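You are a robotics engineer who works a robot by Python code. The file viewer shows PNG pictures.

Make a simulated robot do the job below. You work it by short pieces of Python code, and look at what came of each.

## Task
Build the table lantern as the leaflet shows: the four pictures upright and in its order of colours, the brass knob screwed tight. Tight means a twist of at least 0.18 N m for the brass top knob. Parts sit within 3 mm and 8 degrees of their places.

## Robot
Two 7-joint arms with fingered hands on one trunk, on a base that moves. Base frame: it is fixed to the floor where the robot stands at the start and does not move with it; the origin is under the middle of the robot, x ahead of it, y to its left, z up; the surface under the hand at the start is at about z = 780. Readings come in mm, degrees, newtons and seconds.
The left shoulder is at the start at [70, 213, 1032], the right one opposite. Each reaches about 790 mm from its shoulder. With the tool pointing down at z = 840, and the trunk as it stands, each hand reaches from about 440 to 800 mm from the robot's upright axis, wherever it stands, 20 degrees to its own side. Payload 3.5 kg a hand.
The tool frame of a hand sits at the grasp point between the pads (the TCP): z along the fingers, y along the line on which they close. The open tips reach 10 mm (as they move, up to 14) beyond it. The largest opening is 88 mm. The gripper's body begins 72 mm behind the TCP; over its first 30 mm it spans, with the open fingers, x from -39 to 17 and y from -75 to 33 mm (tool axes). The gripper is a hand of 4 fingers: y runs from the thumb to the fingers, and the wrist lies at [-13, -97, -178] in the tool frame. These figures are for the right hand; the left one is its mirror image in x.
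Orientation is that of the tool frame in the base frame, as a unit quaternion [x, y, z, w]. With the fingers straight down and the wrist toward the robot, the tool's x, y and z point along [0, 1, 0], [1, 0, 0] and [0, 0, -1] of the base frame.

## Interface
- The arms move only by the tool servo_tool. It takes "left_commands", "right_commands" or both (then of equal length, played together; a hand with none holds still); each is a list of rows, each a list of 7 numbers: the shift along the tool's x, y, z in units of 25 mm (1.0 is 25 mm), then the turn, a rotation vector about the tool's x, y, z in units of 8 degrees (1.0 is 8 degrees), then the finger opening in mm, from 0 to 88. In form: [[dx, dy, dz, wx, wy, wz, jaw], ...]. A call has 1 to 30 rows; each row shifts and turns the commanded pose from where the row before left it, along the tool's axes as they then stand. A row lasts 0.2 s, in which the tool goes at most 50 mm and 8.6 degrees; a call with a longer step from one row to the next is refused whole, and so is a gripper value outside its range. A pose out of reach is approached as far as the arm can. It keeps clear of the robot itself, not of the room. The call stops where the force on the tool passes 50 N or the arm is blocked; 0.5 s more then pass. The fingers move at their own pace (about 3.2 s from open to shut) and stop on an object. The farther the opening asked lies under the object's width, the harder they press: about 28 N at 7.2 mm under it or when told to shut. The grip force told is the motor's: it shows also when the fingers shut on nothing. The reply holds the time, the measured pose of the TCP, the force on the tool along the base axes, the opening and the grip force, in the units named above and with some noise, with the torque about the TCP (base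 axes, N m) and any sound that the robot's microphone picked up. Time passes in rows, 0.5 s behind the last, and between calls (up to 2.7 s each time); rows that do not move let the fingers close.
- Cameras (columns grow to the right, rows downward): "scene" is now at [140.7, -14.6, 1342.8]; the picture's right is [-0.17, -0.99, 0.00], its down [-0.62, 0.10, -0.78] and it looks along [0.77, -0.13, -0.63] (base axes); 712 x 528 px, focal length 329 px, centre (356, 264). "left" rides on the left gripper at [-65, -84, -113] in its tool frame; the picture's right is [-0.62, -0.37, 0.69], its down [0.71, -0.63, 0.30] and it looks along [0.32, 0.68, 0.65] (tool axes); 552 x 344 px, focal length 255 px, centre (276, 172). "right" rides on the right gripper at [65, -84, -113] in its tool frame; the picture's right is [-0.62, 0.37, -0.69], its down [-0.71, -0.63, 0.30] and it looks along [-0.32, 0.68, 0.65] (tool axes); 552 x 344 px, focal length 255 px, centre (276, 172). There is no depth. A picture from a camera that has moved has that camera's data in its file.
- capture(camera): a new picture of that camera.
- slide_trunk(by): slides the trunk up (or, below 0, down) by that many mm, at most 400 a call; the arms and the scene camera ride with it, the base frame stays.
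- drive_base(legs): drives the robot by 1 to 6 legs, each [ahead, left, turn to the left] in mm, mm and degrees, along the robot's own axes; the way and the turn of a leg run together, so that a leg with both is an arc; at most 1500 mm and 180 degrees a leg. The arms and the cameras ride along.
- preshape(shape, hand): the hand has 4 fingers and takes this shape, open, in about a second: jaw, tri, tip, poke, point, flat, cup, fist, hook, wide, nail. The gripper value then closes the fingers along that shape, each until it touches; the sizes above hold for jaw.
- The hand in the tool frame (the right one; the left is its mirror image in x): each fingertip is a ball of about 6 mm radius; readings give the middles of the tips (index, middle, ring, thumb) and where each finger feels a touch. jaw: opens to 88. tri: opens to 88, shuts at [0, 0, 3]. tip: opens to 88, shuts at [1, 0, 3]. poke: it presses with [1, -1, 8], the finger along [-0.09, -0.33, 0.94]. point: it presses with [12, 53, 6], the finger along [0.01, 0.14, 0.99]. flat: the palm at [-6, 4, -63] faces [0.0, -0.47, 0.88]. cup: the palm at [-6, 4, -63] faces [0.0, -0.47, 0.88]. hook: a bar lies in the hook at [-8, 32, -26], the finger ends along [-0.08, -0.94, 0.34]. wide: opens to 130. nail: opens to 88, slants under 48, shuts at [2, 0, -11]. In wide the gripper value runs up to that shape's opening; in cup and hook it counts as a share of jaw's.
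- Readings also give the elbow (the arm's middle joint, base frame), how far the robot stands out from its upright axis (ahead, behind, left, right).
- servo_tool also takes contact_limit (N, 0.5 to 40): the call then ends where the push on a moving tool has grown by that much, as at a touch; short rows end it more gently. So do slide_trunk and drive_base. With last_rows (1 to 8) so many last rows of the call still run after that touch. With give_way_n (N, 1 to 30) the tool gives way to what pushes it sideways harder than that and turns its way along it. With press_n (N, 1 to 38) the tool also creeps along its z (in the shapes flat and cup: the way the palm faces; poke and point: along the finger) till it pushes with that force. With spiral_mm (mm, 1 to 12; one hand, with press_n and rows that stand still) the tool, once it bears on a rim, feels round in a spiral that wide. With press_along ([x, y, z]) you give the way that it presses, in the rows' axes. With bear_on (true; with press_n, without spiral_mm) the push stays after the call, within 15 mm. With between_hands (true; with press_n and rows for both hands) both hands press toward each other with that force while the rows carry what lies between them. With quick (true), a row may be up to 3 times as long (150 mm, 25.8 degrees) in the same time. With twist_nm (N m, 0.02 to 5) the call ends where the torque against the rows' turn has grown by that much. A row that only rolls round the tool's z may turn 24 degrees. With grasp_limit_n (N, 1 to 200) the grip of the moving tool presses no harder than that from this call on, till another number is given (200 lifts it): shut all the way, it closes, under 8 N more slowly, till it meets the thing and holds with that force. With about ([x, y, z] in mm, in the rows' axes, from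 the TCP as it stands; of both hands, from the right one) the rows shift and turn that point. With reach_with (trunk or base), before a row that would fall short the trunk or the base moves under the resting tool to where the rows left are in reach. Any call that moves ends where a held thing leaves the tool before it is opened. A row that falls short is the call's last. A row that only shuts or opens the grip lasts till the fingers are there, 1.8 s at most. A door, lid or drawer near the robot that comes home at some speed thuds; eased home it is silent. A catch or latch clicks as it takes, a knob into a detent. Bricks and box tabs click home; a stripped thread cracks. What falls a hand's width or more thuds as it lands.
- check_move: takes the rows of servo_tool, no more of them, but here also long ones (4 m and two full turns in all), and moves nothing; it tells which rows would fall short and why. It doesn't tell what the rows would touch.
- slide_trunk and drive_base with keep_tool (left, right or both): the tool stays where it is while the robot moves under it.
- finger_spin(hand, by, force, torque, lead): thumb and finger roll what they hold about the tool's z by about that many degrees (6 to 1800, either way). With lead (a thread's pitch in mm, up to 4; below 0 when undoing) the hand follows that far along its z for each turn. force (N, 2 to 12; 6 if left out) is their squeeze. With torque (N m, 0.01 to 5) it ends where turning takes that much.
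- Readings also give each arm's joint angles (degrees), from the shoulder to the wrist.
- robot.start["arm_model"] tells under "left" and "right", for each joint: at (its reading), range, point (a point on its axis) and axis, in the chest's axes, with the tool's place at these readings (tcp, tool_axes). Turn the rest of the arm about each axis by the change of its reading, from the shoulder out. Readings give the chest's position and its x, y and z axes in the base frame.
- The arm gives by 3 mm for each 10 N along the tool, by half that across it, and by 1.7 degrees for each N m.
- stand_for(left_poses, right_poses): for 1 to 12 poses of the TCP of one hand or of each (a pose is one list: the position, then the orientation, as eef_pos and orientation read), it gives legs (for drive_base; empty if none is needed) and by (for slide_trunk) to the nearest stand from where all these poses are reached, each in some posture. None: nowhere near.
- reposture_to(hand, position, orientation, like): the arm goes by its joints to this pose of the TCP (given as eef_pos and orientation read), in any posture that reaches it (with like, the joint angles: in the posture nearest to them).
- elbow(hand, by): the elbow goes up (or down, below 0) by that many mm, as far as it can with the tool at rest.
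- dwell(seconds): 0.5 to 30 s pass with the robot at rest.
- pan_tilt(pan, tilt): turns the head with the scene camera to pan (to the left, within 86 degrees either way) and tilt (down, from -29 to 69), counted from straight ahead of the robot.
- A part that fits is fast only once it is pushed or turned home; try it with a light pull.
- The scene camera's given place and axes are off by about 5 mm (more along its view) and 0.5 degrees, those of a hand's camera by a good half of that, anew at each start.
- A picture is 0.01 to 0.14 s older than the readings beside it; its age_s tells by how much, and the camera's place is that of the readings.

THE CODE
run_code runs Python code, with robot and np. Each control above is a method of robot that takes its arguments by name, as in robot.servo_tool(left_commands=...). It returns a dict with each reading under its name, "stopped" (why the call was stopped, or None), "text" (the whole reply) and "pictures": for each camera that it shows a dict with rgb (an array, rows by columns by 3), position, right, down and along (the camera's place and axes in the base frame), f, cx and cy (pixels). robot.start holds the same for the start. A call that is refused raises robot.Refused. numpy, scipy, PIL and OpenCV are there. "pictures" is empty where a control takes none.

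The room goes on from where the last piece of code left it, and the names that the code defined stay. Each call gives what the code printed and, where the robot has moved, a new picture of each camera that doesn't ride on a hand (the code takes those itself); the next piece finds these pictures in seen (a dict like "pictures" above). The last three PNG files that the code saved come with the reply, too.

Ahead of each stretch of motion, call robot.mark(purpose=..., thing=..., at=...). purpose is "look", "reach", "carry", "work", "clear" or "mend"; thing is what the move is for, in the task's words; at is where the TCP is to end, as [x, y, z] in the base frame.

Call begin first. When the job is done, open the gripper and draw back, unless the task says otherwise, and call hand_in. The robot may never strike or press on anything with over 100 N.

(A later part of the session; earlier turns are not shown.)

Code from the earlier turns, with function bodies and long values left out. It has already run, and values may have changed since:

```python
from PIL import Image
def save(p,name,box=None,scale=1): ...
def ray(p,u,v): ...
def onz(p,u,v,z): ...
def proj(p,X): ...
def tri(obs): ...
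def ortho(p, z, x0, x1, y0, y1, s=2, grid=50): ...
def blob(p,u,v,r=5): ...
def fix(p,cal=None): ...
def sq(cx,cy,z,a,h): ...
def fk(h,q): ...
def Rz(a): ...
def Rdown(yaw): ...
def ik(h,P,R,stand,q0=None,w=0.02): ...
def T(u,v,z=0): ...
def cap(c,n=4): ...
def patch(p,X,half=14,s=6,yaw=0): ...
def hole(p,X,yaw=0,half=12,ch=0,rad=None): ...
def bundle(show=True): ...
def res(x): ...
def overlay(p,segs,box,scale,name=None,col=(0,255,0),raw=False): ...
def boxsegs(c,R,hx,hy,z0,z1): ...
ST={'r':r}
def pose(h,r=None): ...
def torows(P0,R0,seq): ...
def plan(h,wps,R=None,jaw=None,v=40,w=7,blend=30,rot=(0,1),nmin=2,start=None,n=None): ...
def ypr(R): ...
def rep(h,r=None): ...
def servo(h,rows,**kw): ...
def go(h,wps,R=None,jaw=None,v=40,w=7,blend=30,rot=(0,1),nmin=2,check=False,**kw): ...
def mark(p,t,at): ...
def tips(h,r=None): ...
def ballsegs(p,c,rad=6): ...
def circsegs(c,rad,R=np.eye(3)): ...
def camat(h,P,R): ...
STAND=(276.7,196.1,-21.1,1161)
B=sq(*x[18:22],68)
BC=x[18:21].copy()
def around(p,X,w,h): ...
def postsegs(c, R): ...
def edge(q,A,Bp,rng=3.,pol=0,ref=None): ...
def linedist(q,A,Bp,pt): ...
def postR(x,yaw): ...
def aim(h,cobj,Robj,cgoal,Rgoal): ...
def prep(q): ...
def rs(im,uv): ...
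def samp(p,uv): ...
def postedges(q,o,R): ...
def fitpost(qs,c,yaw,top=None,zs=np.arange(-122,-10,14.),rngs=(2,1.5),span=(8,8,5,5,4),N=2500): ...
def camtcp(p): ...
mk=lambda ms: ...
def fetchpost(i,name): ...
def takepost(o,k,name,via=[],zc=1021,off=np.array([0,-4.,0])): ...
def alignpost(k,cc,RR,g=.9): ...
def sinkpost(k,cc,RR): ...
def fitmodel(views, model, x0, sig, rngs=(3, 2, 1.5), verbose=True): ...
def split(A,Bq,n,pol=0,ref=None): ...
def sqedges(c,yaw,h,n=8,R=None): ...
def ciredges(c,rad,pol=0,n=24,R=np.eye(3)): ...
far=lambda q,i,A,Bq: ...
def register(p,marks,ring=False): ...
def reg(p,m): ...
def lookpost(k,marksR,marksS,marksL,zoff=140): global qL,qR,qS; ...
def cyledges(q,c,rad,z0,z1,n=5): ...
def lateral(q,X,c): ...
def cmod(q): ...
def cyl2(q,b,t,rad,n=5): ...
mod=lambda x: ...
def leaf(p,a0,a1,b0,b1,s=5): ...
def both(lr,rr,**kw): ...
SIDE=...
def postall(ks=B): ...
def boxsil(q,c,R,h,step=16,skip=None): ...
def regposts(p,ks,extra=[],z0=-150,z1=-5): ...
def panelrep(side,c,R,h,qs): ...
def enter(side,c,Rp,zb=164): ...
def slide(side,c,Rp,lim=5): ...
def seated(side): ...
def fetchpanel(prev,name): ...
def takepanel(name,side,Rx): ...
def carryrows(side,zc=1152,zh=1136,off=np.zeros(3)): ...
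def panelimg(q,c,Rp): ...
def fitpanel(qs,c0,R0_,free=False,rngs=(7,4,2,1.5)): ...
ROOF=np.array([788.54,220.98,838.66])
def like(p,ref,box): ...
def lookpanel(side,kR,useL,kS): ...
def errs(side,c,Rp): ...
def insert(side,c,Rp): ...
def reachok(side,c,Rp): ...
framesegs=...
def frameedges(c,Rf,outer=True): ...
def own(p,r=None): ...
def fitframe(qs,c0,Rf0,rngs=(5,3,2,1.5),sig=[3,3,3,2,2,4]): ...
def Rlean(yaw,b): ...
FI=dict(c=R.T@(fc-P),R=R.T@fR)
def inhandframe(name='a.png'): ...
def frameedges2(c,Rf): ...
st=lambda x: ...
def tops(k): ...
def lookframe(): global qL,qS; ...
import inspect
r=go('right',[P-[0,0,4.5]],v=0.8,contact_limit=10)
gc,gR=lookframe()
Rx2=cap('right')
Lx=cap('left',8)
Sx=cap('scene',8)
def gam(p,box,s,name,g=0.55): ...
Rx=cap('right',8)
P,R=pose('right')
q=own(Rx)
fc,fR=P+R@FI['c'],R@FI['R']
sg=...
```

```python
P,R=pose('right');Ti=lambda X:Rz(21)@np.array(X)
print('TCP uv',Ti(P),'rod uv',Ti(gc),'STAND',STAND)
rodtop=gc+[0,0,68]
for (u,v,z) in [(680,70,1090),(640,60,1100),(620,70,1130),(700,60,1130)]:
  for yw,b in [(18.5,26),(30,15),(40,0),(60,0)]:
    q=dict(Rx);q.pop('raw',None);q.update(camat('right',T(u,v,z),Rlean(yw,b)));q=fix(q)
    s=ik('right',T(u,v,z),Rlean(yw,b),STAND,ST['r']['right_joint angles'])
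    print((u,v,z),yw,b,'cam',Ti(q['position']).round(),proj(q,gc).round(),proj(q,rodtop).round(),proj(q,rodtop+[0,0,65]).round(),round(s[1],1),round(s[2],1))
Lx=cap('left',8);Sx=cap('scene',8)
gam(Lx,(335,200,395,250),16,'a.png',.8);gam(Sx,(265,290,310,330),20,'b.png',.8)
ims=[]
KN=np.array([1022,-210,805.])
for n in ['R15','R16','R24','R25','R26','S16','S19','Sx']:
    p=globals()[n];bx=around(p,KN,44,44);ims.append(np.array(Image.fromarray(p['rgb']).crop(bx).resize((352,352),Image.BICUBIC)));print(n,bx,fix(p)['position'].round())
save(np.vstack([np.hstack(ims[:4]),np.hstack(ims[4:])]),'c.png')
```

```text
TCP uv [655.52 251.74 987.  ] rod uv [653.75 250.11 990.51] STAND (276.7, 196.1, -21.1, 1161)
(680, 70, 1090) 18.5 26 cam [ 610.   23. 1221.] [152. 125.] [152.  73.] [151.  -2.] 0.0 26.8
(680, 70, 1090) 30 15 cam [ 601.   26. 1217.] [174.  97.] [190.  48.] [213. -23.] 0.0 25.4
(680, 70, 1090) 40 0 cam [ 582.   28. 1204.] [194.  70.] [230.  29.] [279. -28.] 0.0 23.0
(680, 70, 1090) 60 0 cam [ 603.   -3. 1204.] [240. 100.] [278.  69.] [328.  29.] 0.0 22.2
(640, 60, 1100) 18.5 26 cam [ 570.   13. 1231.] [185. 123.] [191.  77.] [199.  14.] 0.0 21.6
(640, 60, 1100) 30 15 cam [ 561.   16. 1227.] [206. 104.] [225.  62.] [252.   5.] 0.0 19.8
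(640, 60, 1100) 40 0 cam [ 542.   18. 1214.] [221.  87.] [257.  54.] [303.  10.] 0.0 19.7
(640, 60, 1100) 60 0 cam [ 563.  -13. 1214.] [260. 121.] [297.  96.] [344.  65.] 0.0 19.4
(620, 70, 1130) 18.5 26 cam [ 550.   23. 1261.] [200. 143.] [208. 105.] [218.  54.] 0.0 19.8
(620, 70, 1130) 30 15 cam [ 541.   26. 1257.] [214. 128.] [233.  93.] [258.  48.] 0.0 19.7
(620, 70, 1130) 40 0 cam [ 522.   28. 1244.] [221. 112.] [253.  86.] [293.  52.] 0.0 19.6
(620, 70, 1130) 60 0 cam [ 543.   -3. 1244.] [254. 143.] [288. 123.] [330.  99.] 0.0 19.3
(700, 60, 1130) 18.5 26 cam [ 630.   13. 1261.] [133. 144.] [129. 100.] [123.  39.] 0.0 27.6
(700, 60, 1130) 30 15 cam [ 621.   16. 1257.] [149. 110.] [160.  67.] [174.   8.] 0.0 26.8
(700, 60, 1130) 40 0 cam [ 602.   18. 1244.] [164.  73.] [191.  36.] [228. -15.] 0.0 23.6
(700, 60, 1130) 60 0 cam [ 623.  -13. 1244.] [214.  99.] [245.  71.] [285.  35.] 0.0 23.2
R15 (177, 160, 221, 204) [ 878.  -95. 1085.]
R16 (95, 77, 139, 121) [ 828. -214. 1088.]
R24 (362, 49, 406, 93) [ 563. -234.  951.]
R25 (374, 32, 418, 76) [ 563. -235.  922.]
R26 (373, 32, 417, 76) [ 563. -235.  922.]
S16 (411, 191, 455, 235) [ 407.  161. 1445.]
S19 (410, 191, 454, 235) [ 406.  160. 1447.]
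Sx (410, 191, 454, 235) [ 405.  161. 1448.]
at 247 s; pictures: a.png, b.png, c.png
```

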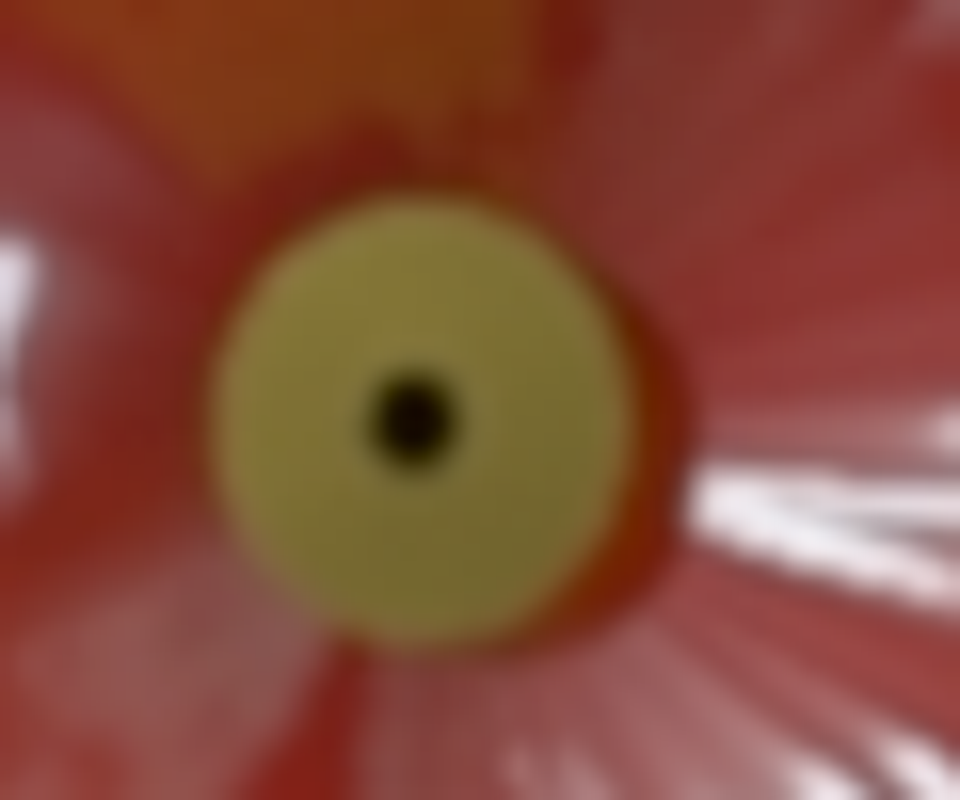

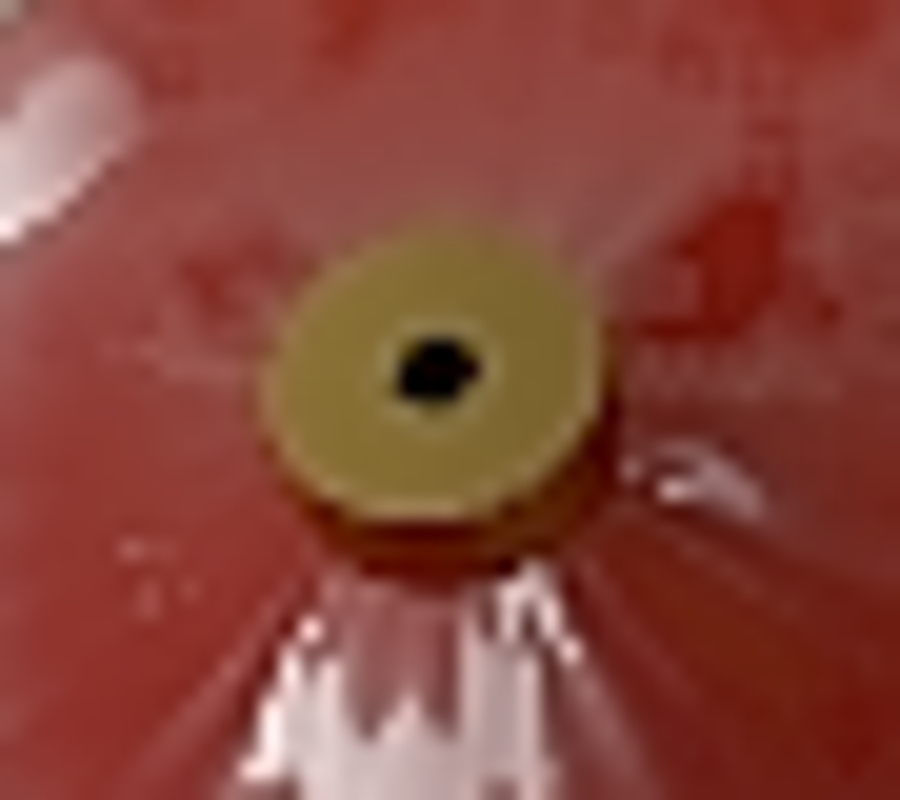

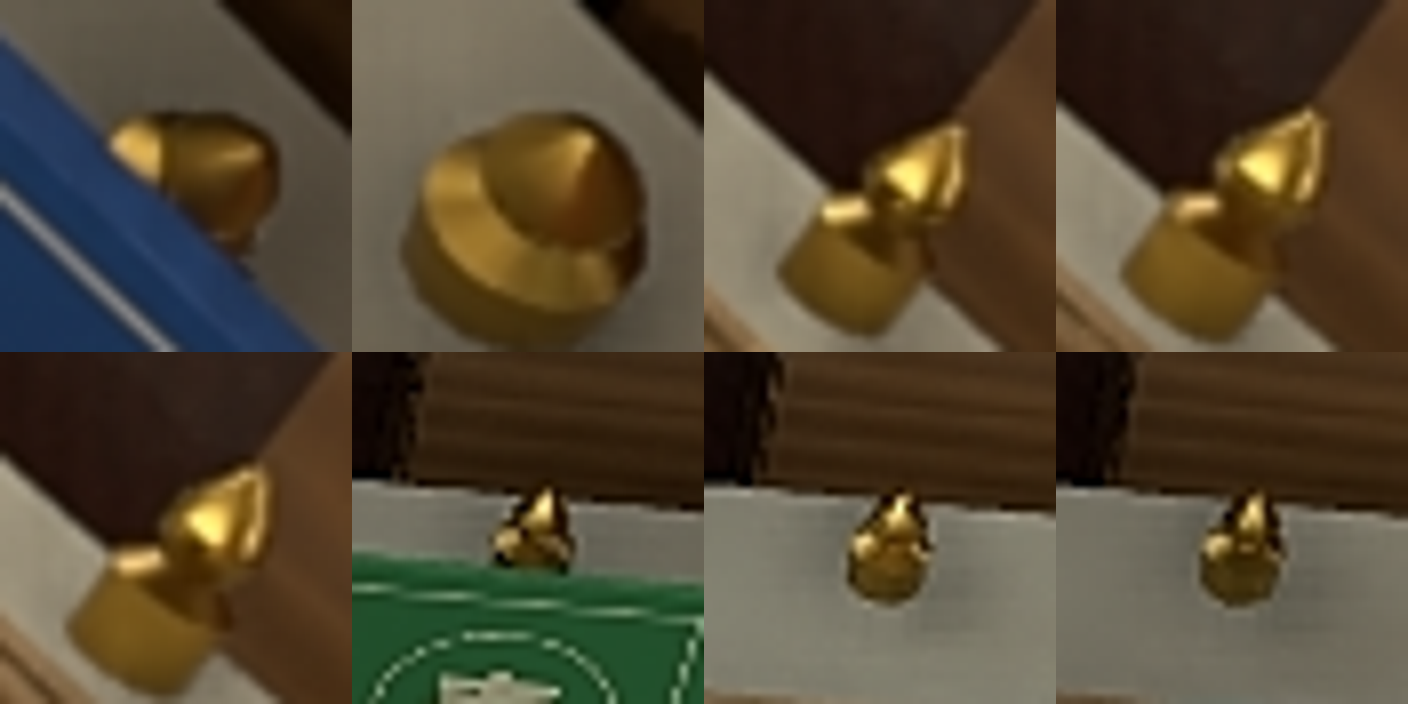

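```python
qL=own(Lx);qS=fix(Sx)
X,e=tri([(qL,335+413/16,200+420/16),(qS,265+436/20,290+370/20)]);print('hole',X,e,ROOF)
# colour channel that separates brass from red
def chan(p,f):
    q=dict(p);[q.pop(k,None) for k in('im','gx','gy')];a=p['rgb'].astype(np.float32);g=np.clip(f(a),0,255).astype(np.uint8);q['rgb']=np.dstack([g]*3);return q
br=lambda a:100+2*(a[...,1]-a[...,2])
x=fitmodel([(chan(qL,br),None),(chan(qS,br),None)],lambda x:ciredges(x[:3],x[3]),np.r_[X,17],[3,3,3,2]);CT=x[:3];CR=x[3]
y=fitmodel([(qL,None),(qS,None)],lambda x:ciredges(x[:3],x[3],n=48),np.r_[X[:2],785,103],[3,3,3,4],rngs=(6,4,2))
sg=circsegs(CT,CR)+circsegs(CT-[0,0,12],CR)+circsegs(y[:3],y[3])
overlay(qL,sg,(310,155,480,325),6,'a.png',raw=True);overlay(qS,sg,(235,275,345,375),9,'b.png',raw=True)
# side views of the roof
for n in [k for k in globals() if isinstance(globals()[k],dict) and 'rgb' in globals()[k] and k[0] in 'LR' and 'cam' in globals()[k]]:
    p=fix(globals()[n]);d=CT-p['position'];uv=proj(p,CT)
    if d@p['along']>0 and 0<uv[0]<552 and 0<uv[1]<344: print(n,uv.round(),round(np.linalg.norm(d)),round(np.degrees(np.arcsin(-d[2]/np.linalg.norm(d)))))
```

```text
hole [790.6  221.79 835.75] [array([-0.3,  0.1]), array([-0.1,  0.1])] [788.54 220.98 838.66]
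 fit [790.17 222.24 835.93  18.69] n 48 med px 0.17 sd [0.18 0.24 0.45 0.13]
 fit [790.7  221.92 783.98 105.96] n 96 med px 0.21 sd [0.15 0.17 0.41 0.13]
L0 [237.  90.] 471 25
L2 [286. 122.] 538 38
L3 [398. 245.] 353 70
L4 [481.  78.] 332 55
L5 [464.  41.] 284 48
L6 [481.  92.] 354 58
R6 [290.  56.] 692 25
R7 [290.  54.] 692 25
R8 [290.  54.] 692 25
Ra [290.  55.] 692 25
Rb [291.  56.] 692 25
R9 [290.  55.] 691 25
R10 [291.  54.] 693 25
R11 [291.  55.] 693 25
L12 [361. 227.] 370 62
L14 [361. 227.] 370 62
R14 [185. 172.] 493 58
Lx [362. 227.] 371 62
Rx [163. 118.] 406 44
L19 [361. 227.] 369 62
L27 [361. 227.] 369 62
R27 [162. 128.] 419 46
Rx2 [163. 118.] 406 44
at 247 s; pictures: a.png, b.png
```

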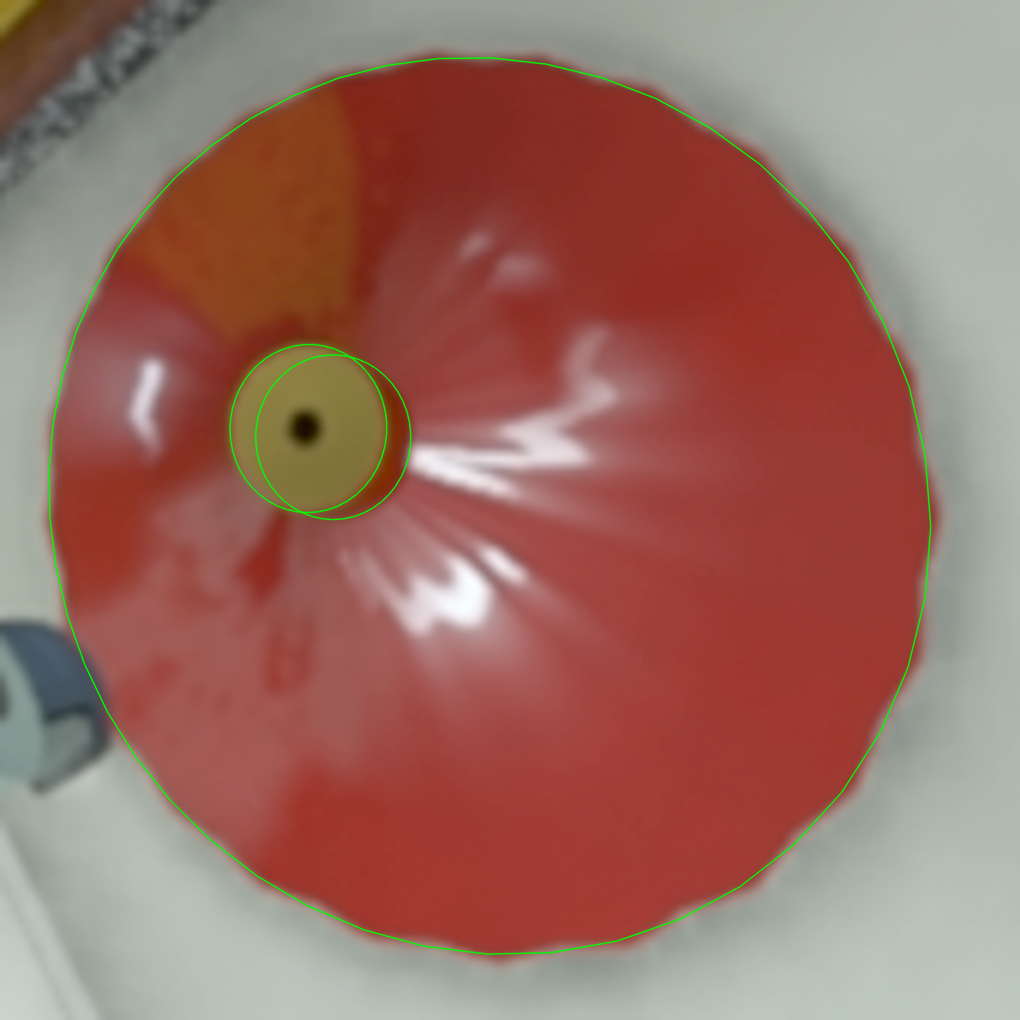

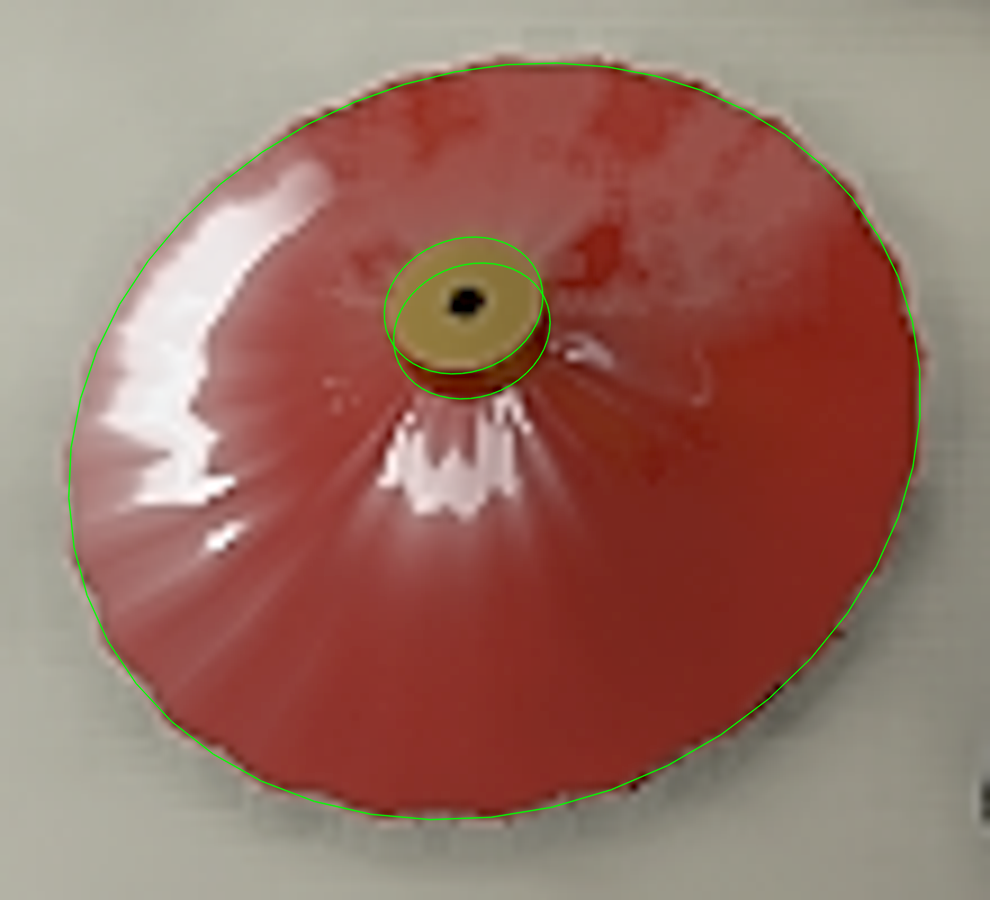

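```python
P,R=pose('right');WR=T(630,60,1105);RWR=Rlean(45,8)
mark('clear','top frame',WR)
rows=torows(P,R,[(P+[0,0,2.5],R,58)]+[(P+[0,0,4],R,58)]*4)
r=servo('right',rows,grasp_limit_n=8);print(r['right_fingertips'],r.get('right_touch'))
Rx=cap('right');save(Rx,'a.png',None,2)
```

```text
right t 247.9 pos [702.    0.1 986.1] yaw/lean [18.57 -7.26 22.71] F [0.0, 0.4, 0.7] M [0.04, 0.02, 0.0] w 56.0 g 0.0 stopped: None
    left_mean force : [-0.32, -0.04, 0.13]
    right_mean force : [-0.41, -0.16, 0.58]
    right joints allow a turn about the tool's z of : [130.0, -210.0]
[[0.3, 34.6, 2.8], [-6.9, -3.3, -40.8], [-20.7, -6.5, -48.6], [0.4, -35.8, 1.7]] None
at 248 s; pictures: scene, a.png
```

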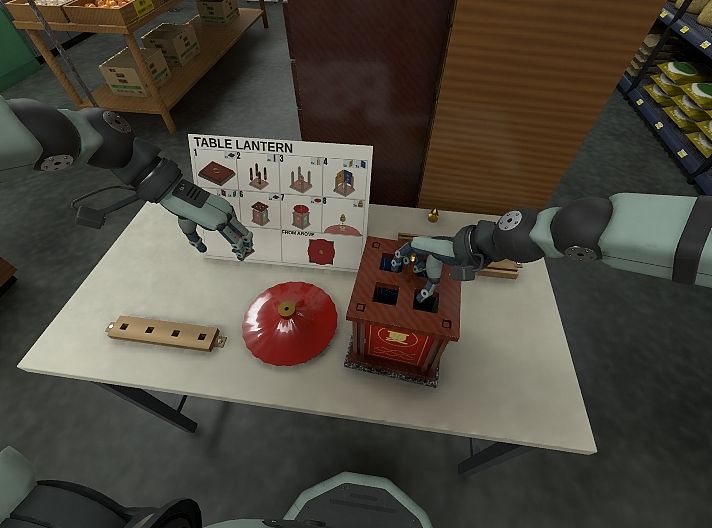

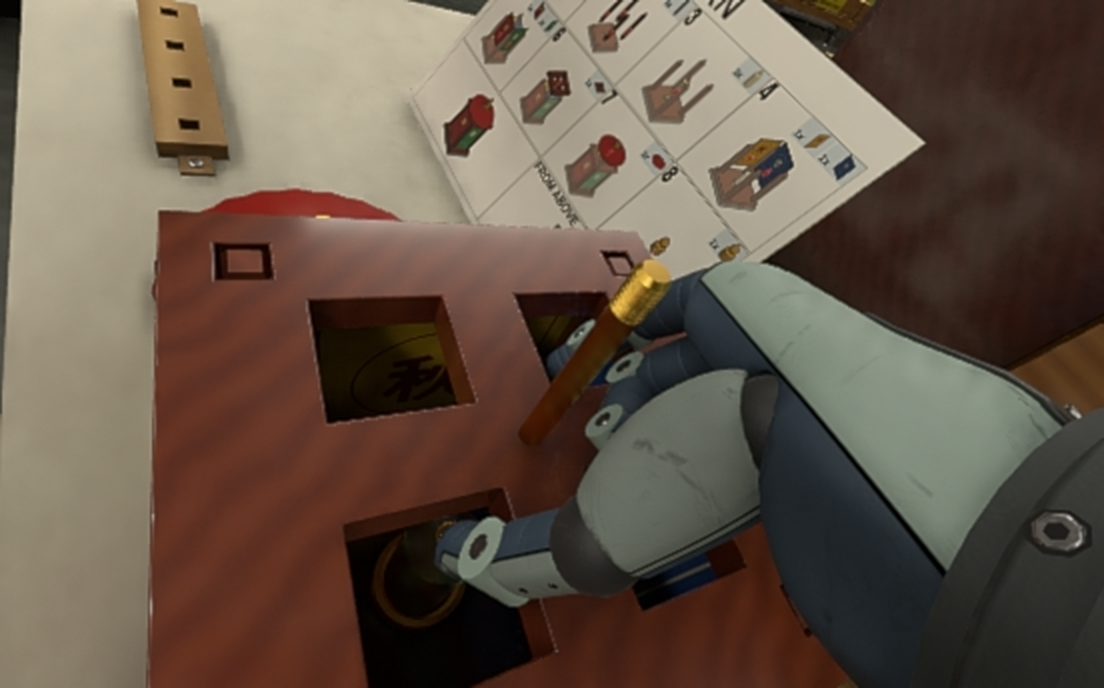

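```python
P,R=pose('right');PL,RL=pose('left')
CT=np.array([790.3,222.0,836.5]);RG=Rdown(-112)
G=CT-RG@[0.7,-0.7,0];G[2]=838.5
away=Rz(18.5-90)@[1,0,0]
rw=[P+[0,0,40]+3*away,P+[0,0,100]+14*away,WR];lw=[G+[0,0,70],G]
rr=plan('right',rw,RWR,58,v=30,blend=25,rot=(0.4,1));lr=plan('left',lw,RG,56,v=30,blend=50);n=max(len(rr),len(lr))
rr=plan('right',rw,RWR,58,blend=25,rot=(0.4,1),n=n);lr=plan('left',lw,RG,56,blend=50,n=n)
c=robot.check_move(left_commands=lr,right_commands=rr);print(n,c['text'])
for yw in (-112,-100,-90):
    for z in (1125,1045): print(yw,z,ik('left',[699,-1,z],Rdown(yw),STAND,ST['r']['left_joint angles']))
```

```text
12 every row is in reach
left fingertips at the last pose, as now bent (base frame): [[771.0, 194.0, 836.0], [784.0, 188.0, 835.0], [811.0, 220.0, 886.0], [802.0, 253.0, 836.0]]
right fingertips at the last pose, as now bent (base frame): [[633.0, -146.0, 1102.0], [615.0, -182.0, 1144.0], [624.0, -195.0, 1149.0], [583.0, -196.0, 1102.0]]
-112 1125 (array([142.24,  11.16,  41.31,  89.26,  -2.94, -48.71, -62.78]), np.float64(0.002839983907319895), np.float64(27.755628215162517))
-112 1045 (array([134.1 ,  11.9 ,  41.82,  94.66,   1.8 , -37.86, -71.  ]), np.float64(5.569184274342218e-05), np.float64(34.89506564771215))
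-100 1125 (array([144.25,  13.32,  44.65,  94.73,   5.94, -39.9 , -56.8 ]), np.float64(0.0001910112705872017), np.float64(25.75157779784277))
-100 1045 (array([137.03,  12.42,  41.67, 100.09,   4.43, -28.41, -61.25]), np.float64(7.109543430784177e-05), np.float64(32.967014161244265))
-90 1125 (array([146.93,  13.18,  44.83,  98.64,   9.34, -33.25, -48.66]), np.float64(0.0002180155864481766), np.float64(23.072494887323245))
-90 1045 (array([139.43,  12.02,  41.79, 104.02,   7.27, -21.14, -52.36]), np.float64(9.050099481361722e-05), np.float64(30.573499593133903))
at 248 s; pictures: scene
```

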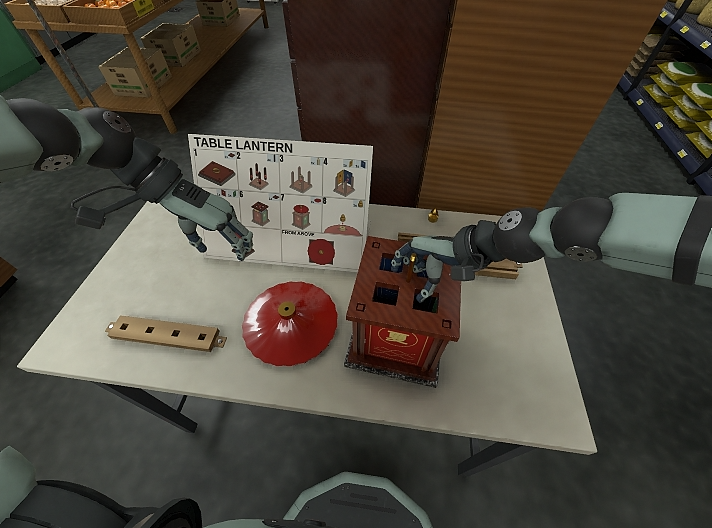

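```python
mark('reach','roof',G)
r=both(lr,rr)
L30,R30,S30=cap('left',6),cap('right',6),cap('scene',6);r30=r
qL=own(L30)
overlay(qL,circsegs(CT,CR)+circsegs(CT-[0,0,12],CR),(0,0,552,344),2.5,'a.png',raw=True)
overlay(own(R30),framesegs(gc,gR),(0,0,552,344),2.5,'b.png',raw=True)
```

```text
left t 251.5 pos [788.9 221.7 838.8] yaw/lean [-111.9     0.04    0.22] F [-0.5, -0.6, -0.6] M [-0.03, -0.02, 0.04] w 56.0 g 0.1 stopped: None
    left joints allow a turn about the tool's z of : [120.0, -320.0]
    right joints allow a turn about the tool's z of : [170.0, -170.0]
right t 251.5 pos [ 608.2 -171.3 1104.5] yaw/lean [44.93 -5.59  5.91] F [0.0, -0.6, 0.6] M [-0.01, 0.01, -0.02] w 56.1 g 0.0 stopped: None
    left joints allow a turn about the tool's z of : [120.0, -320.0]
    right joints allow a turn about the tool's z of : [170.0, -170.0]
at 251 s; pictures: scene, a.png, b.png
```

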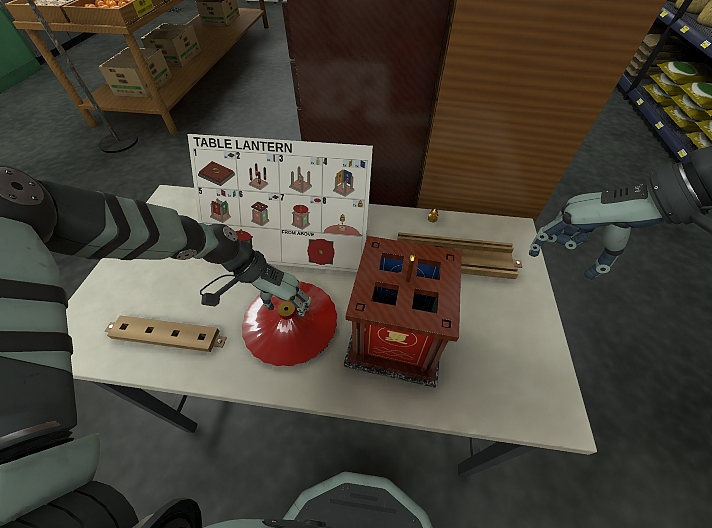

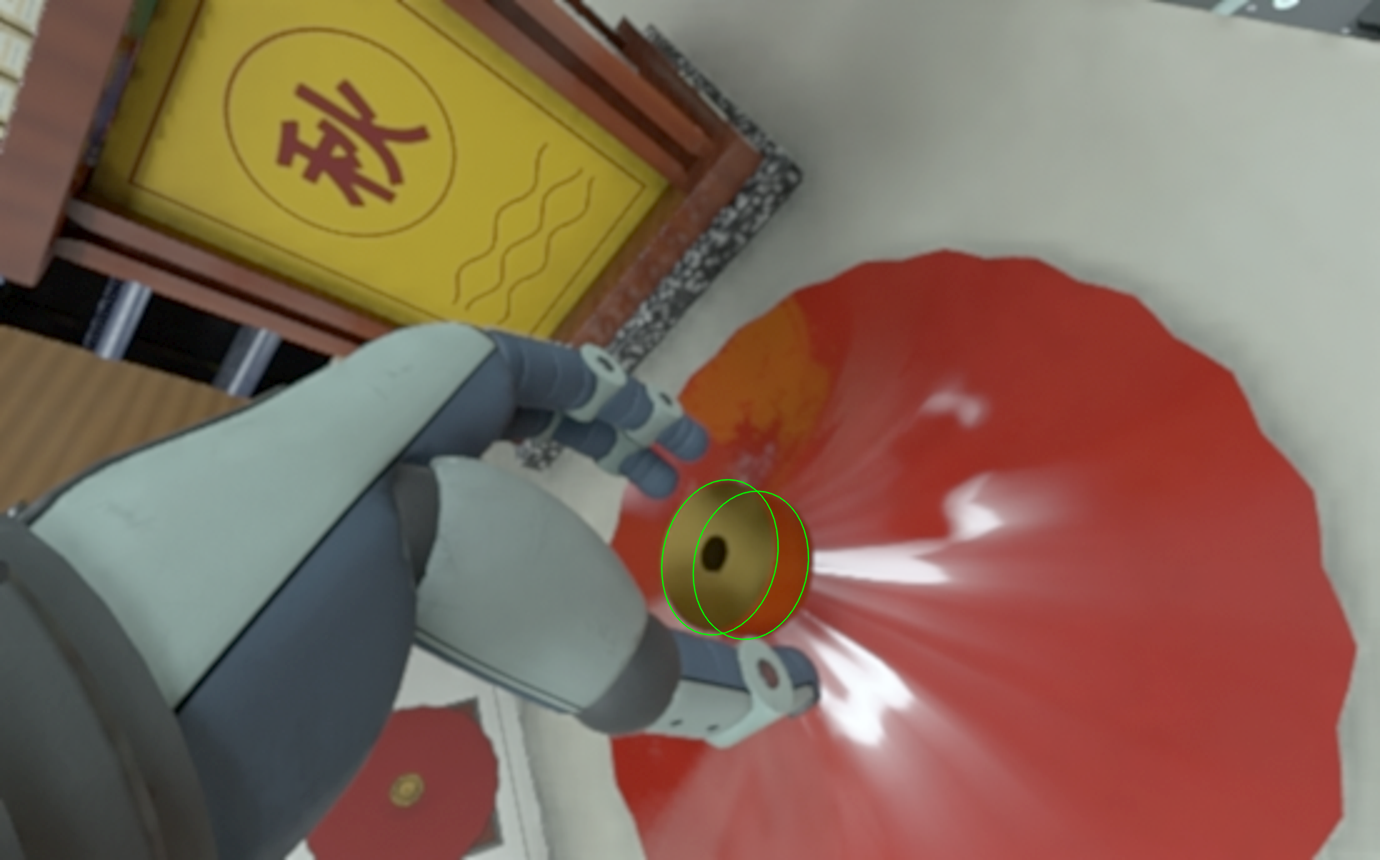

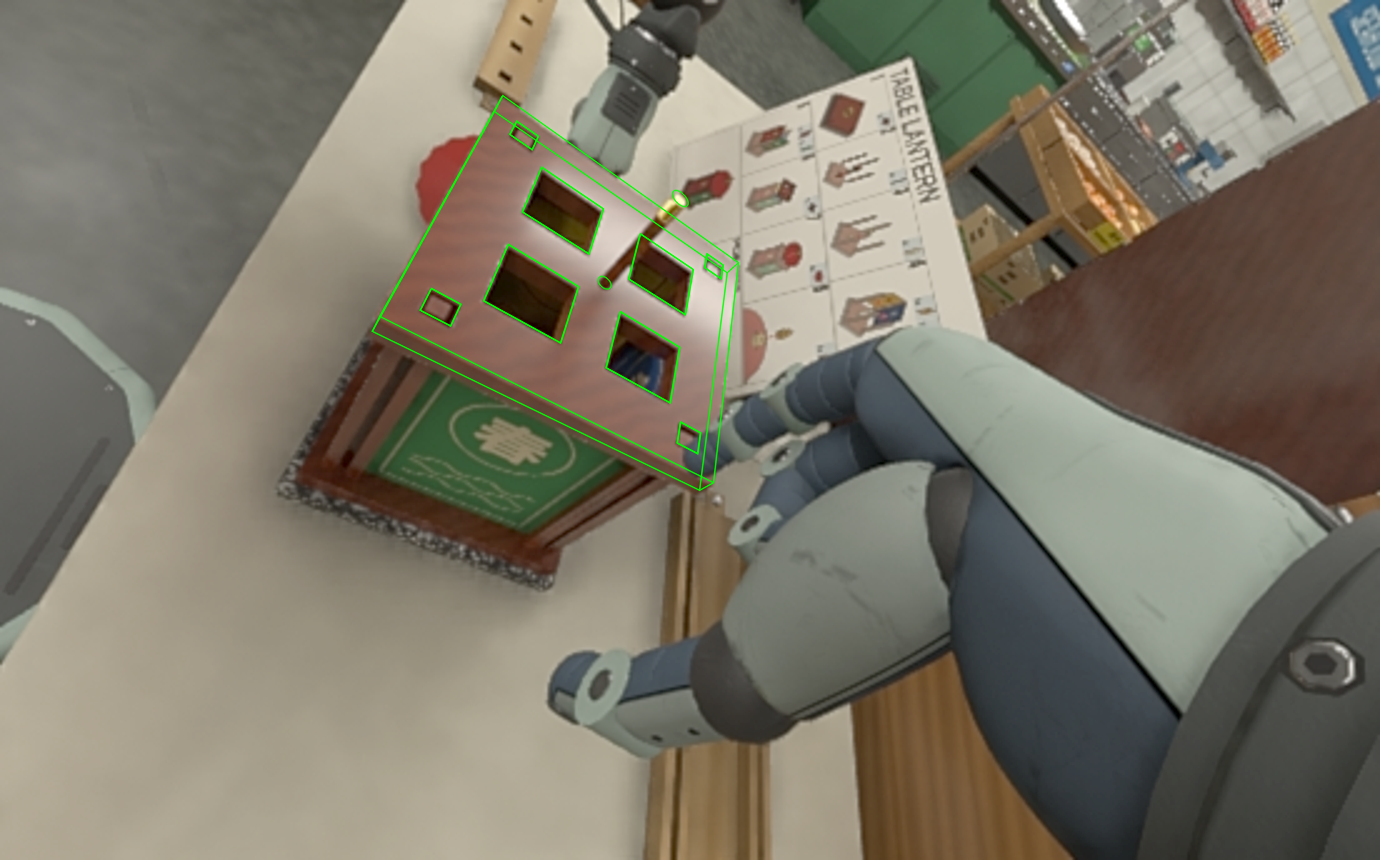

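```python
gam(L30,(0,0,120,130),8,'a.png',.5)
def roofedges(c,Rr): return ciredges(c,CR,R=Rr)+ciredges(c-Rr[:,2]*RH,106,n=48,R=Rr)
def roofsegs(c,Rr): return circsegs(c,CR,Rr)+circsegs(c+Rr[:,2]*.5,4,Rr)+circsegs(c-Rr[:,2]*12,CR,Rr)+circsegs(c-Rr[:,2]*RH,106,Rr)
RH=52.5
qL=own(L30)
x=fitmodel([(chan(qL,br),None)],lambda x:ciredges(x[:3],x[3]),np.r_[CT,CR],[3,3,1.5,.5])
y=fitmodel([(qL,None)],lambda x:ciredges(x[:3],x[3],n=48),np.r_[CT[:2],784,106],[3,3,3,.3],rngs=(6,4,3))
print('hole',onz(qL,714/2.5,553/2.5,837),onz(qL,714/2.5,553/2.5,838))
overlay(qL,roofsegs(CT,np.eye(3))+postall()+seated('left')if 'left' in SIDE else roofsegs(CT,np.eye(3))+postall(),(0,0,552,344),2.5,'b.png',raw=True)
overlay(qL,roofsegs(CT,np.eye(3))+sum([ballsegs(qL,t,6) for t in tips('left')],[]) if len(inspect.signature(ballsegs).parameters)>=3 else roofsegs(CT,np.eye(3)),(230,150,350,300),7,'c.png',raw=True)
```

```text
fit [790.4  221.17 836.35  18.35] n 22 med px 0.14 sd [0.41 1.24 1.37 0.25]
 fit [790.3  222.97 786.74 106.03] n 28 med px 0.37 sd [0.26 0.36 0.55 0.3 ]
hole [790.11 221.82 837.  ] [789.84 222.71 838.  ]
at 251 s; pictures: a.png, b.png, c.png
```

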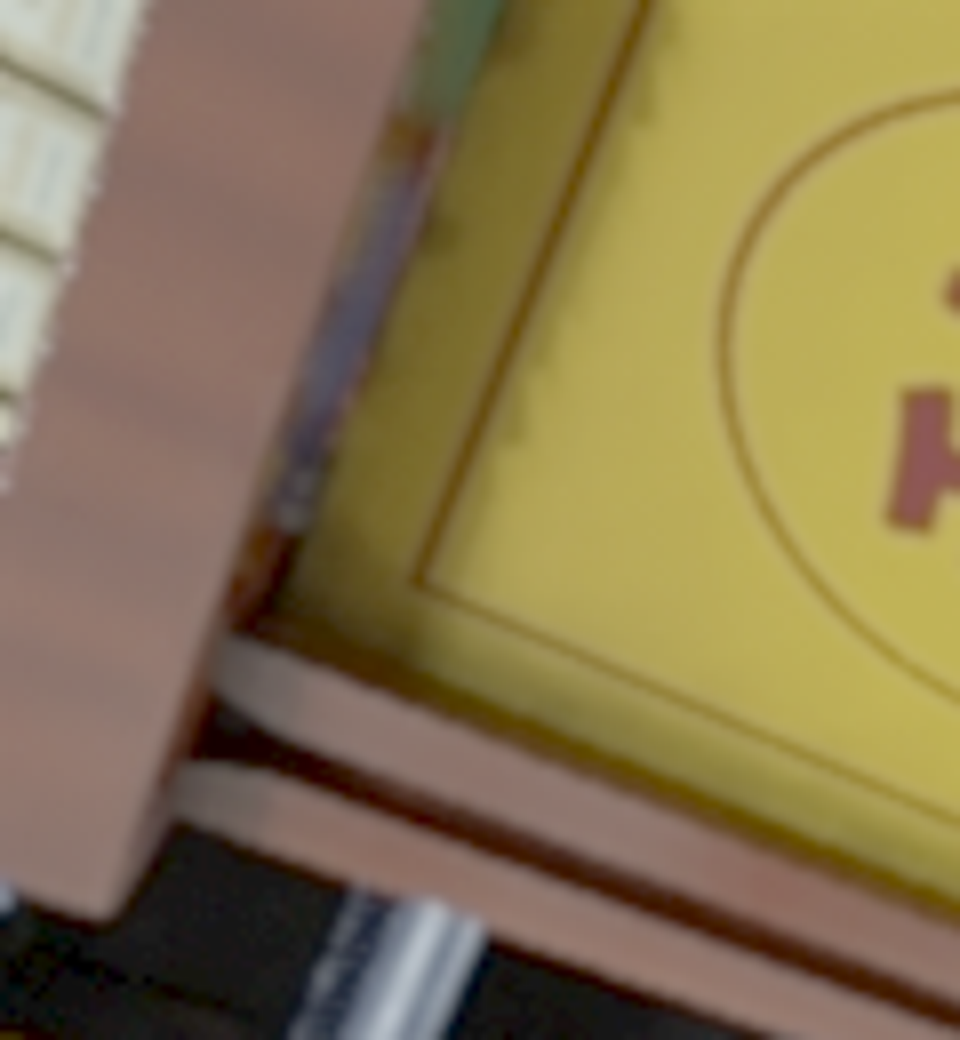

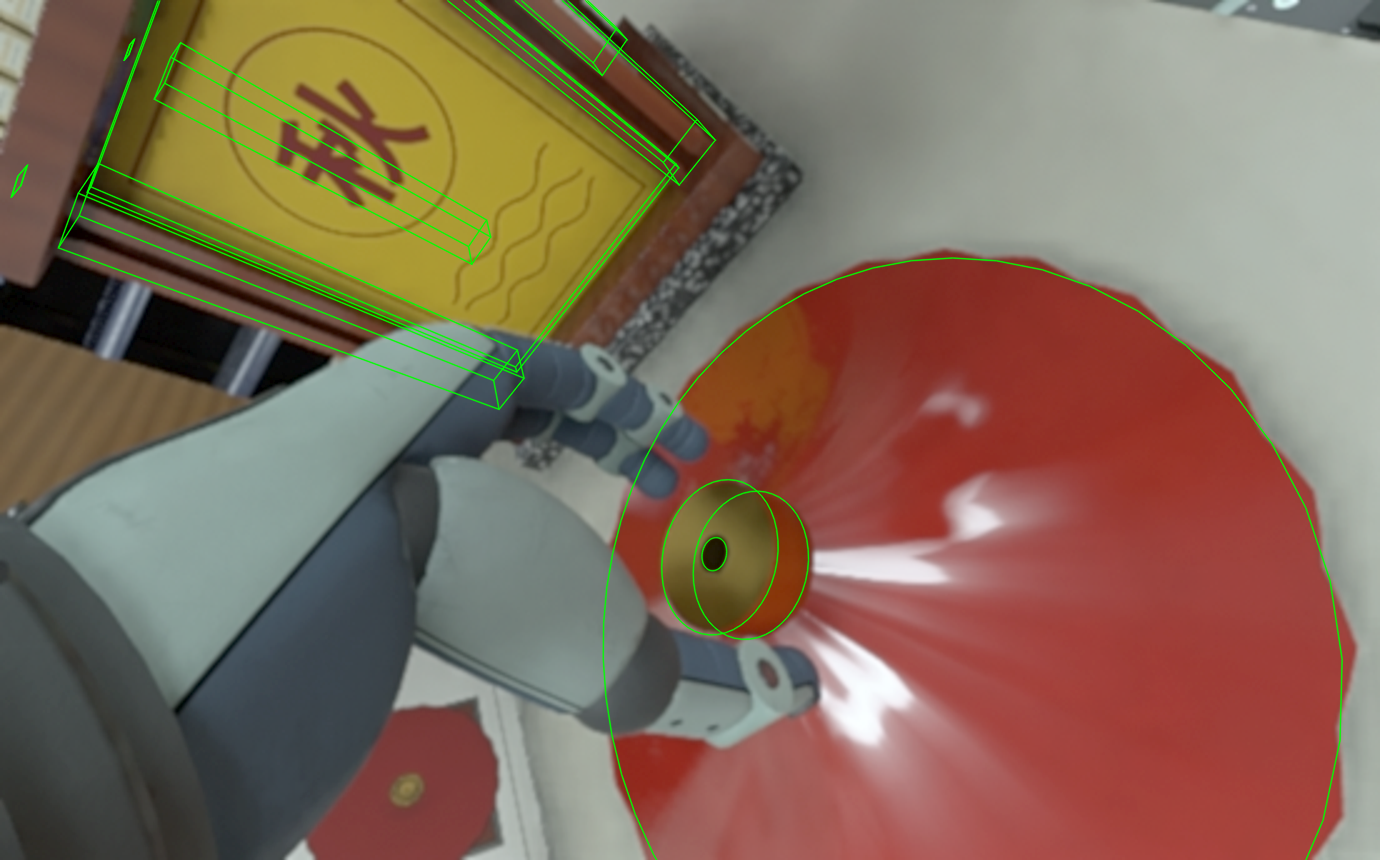

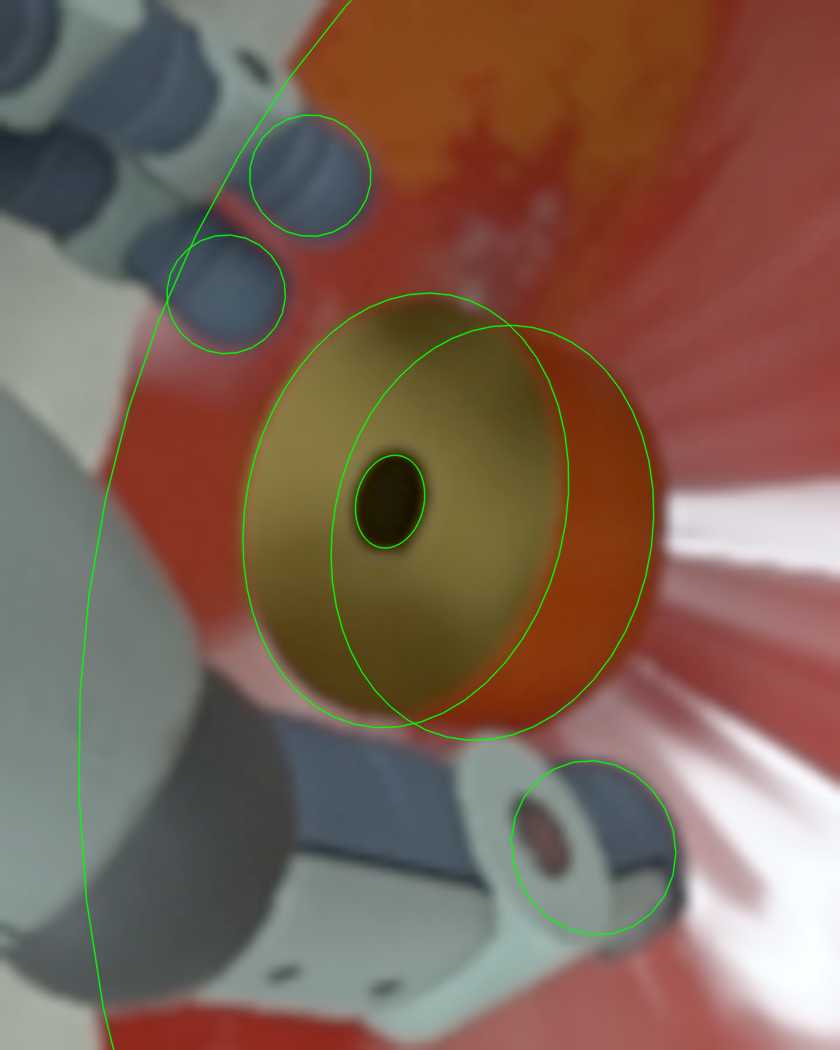

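```python
CR=18.1;CT=np.array([790.2,222.0,836.8]);RH=50.3
G=CT-RG@[0.7,-0.8,0];G[2]=833.5
mark('reach','roof',G)
rows=plan('left',[G],RG,50,v=4)
rows+=[[0,0,0,0,0,0,24]]+[[0,0,0,0,0,0,24]]*2
r=servo('left',rows,grasp_limit_n=12);print(r['left_fingertips'])
L31=cap('left',6);qL=own(L31)
overlay(qL,roofsegs(CT,np.eye(3)),(230,150,350,300),7,'c.png',raw=True)
```

```text
left t 253.7 pos [788.7 221.4 834.1] yaw/lean [-112.01   -0.07   -0.34] F [-0.1, 0.4, 0.4] M [-0.01, 0.02, 0.01] w 28.3 g 8.1 stopped: None
    left_mean force : [-0.24, 0.03, 0.19]
    left_touch : [[-6.0, 16.1, 3.5], [7.0, 16.9, 2.9], None, [1.1, -17.6, 3.4]]
    right_mean force : [0.04, 0.25, -0.1]
    left joints allow a turn about the tool's z of : [120.0, -330.0]
[[-7.5, 20.1, 3.2], [8.1, 21.2, 3.2], [21.6, -5.1, -53.8], [-1.8, -20.1, 3.1]]
at 254 s; pictures: scene, c.png
```

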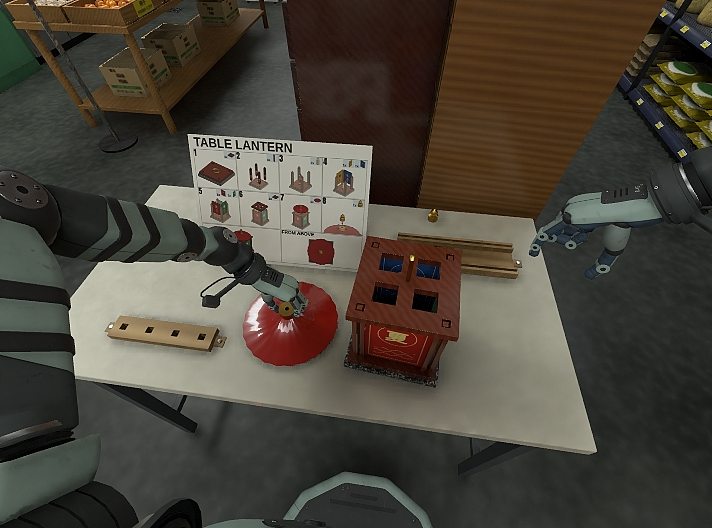

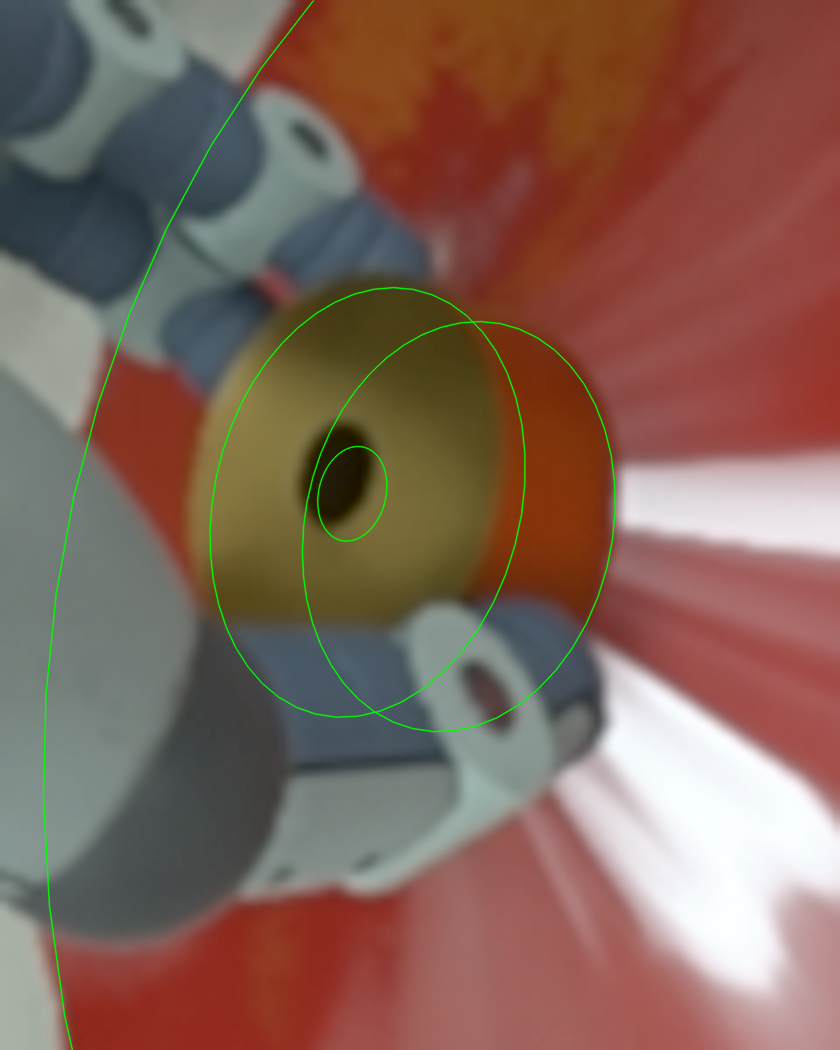

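```python
P,R=pose('left')
ROD=gc.copy()
mark('carry','roof',[ROD[0],ROD[1],1042])
d=(P-ROD);d[2]=0;d/=np.linalg.norm(d)
W1=np.r_[(ROD+d*150)[:2],1126]
rows=[[0,0,0,0,0,0,21]]+torows(P,R,[(P+[0,0,4],R,21),(P+[0,0,12],R,21)])+plan('left',[np.r_[P[:2],1090],W1],RG,21,v=32,blend=45,start=(P+[0,0,12],R))
print(len(rows),robot.check_move(left_commands=rows)['text'][:80])
r=servo('left',rows);print(r['left_fingertips'])
L32,R32,S32=cap('left',6),cap('right',6),cap('scene',6);r32=r
save(L32,'a.png',None,2.5);save(R32,'b.png',None,2.5)
```

```text
16 every row is in reach
left fingertips at the last pose, as now bent (base frame)
left t 257.4 pos [ 755.7  136.5 1125.8] yaw/lean [-111.9    -0.07    0.25] F [0.5, -0.2, -1.0] M [-0.03, -0.03, 0.01] w 28.5 g 12.2 stopped: None
    left_touch : [[-5.3, 15.9, 3.2], [6.2, 17.5, 3.4], None, [1.7, -16.9, 1.8]]
    left joints allow a turn about the tool's z of : [150.0, -160.0]
[[-6.9, 19.0, 2.8], [6.1, 20.1, 3.5], [20.8, -3.4, -55.0], [-0.1, -19.7, 1.7]]
at 257 s; pictures: scene, a.png, b.png
```

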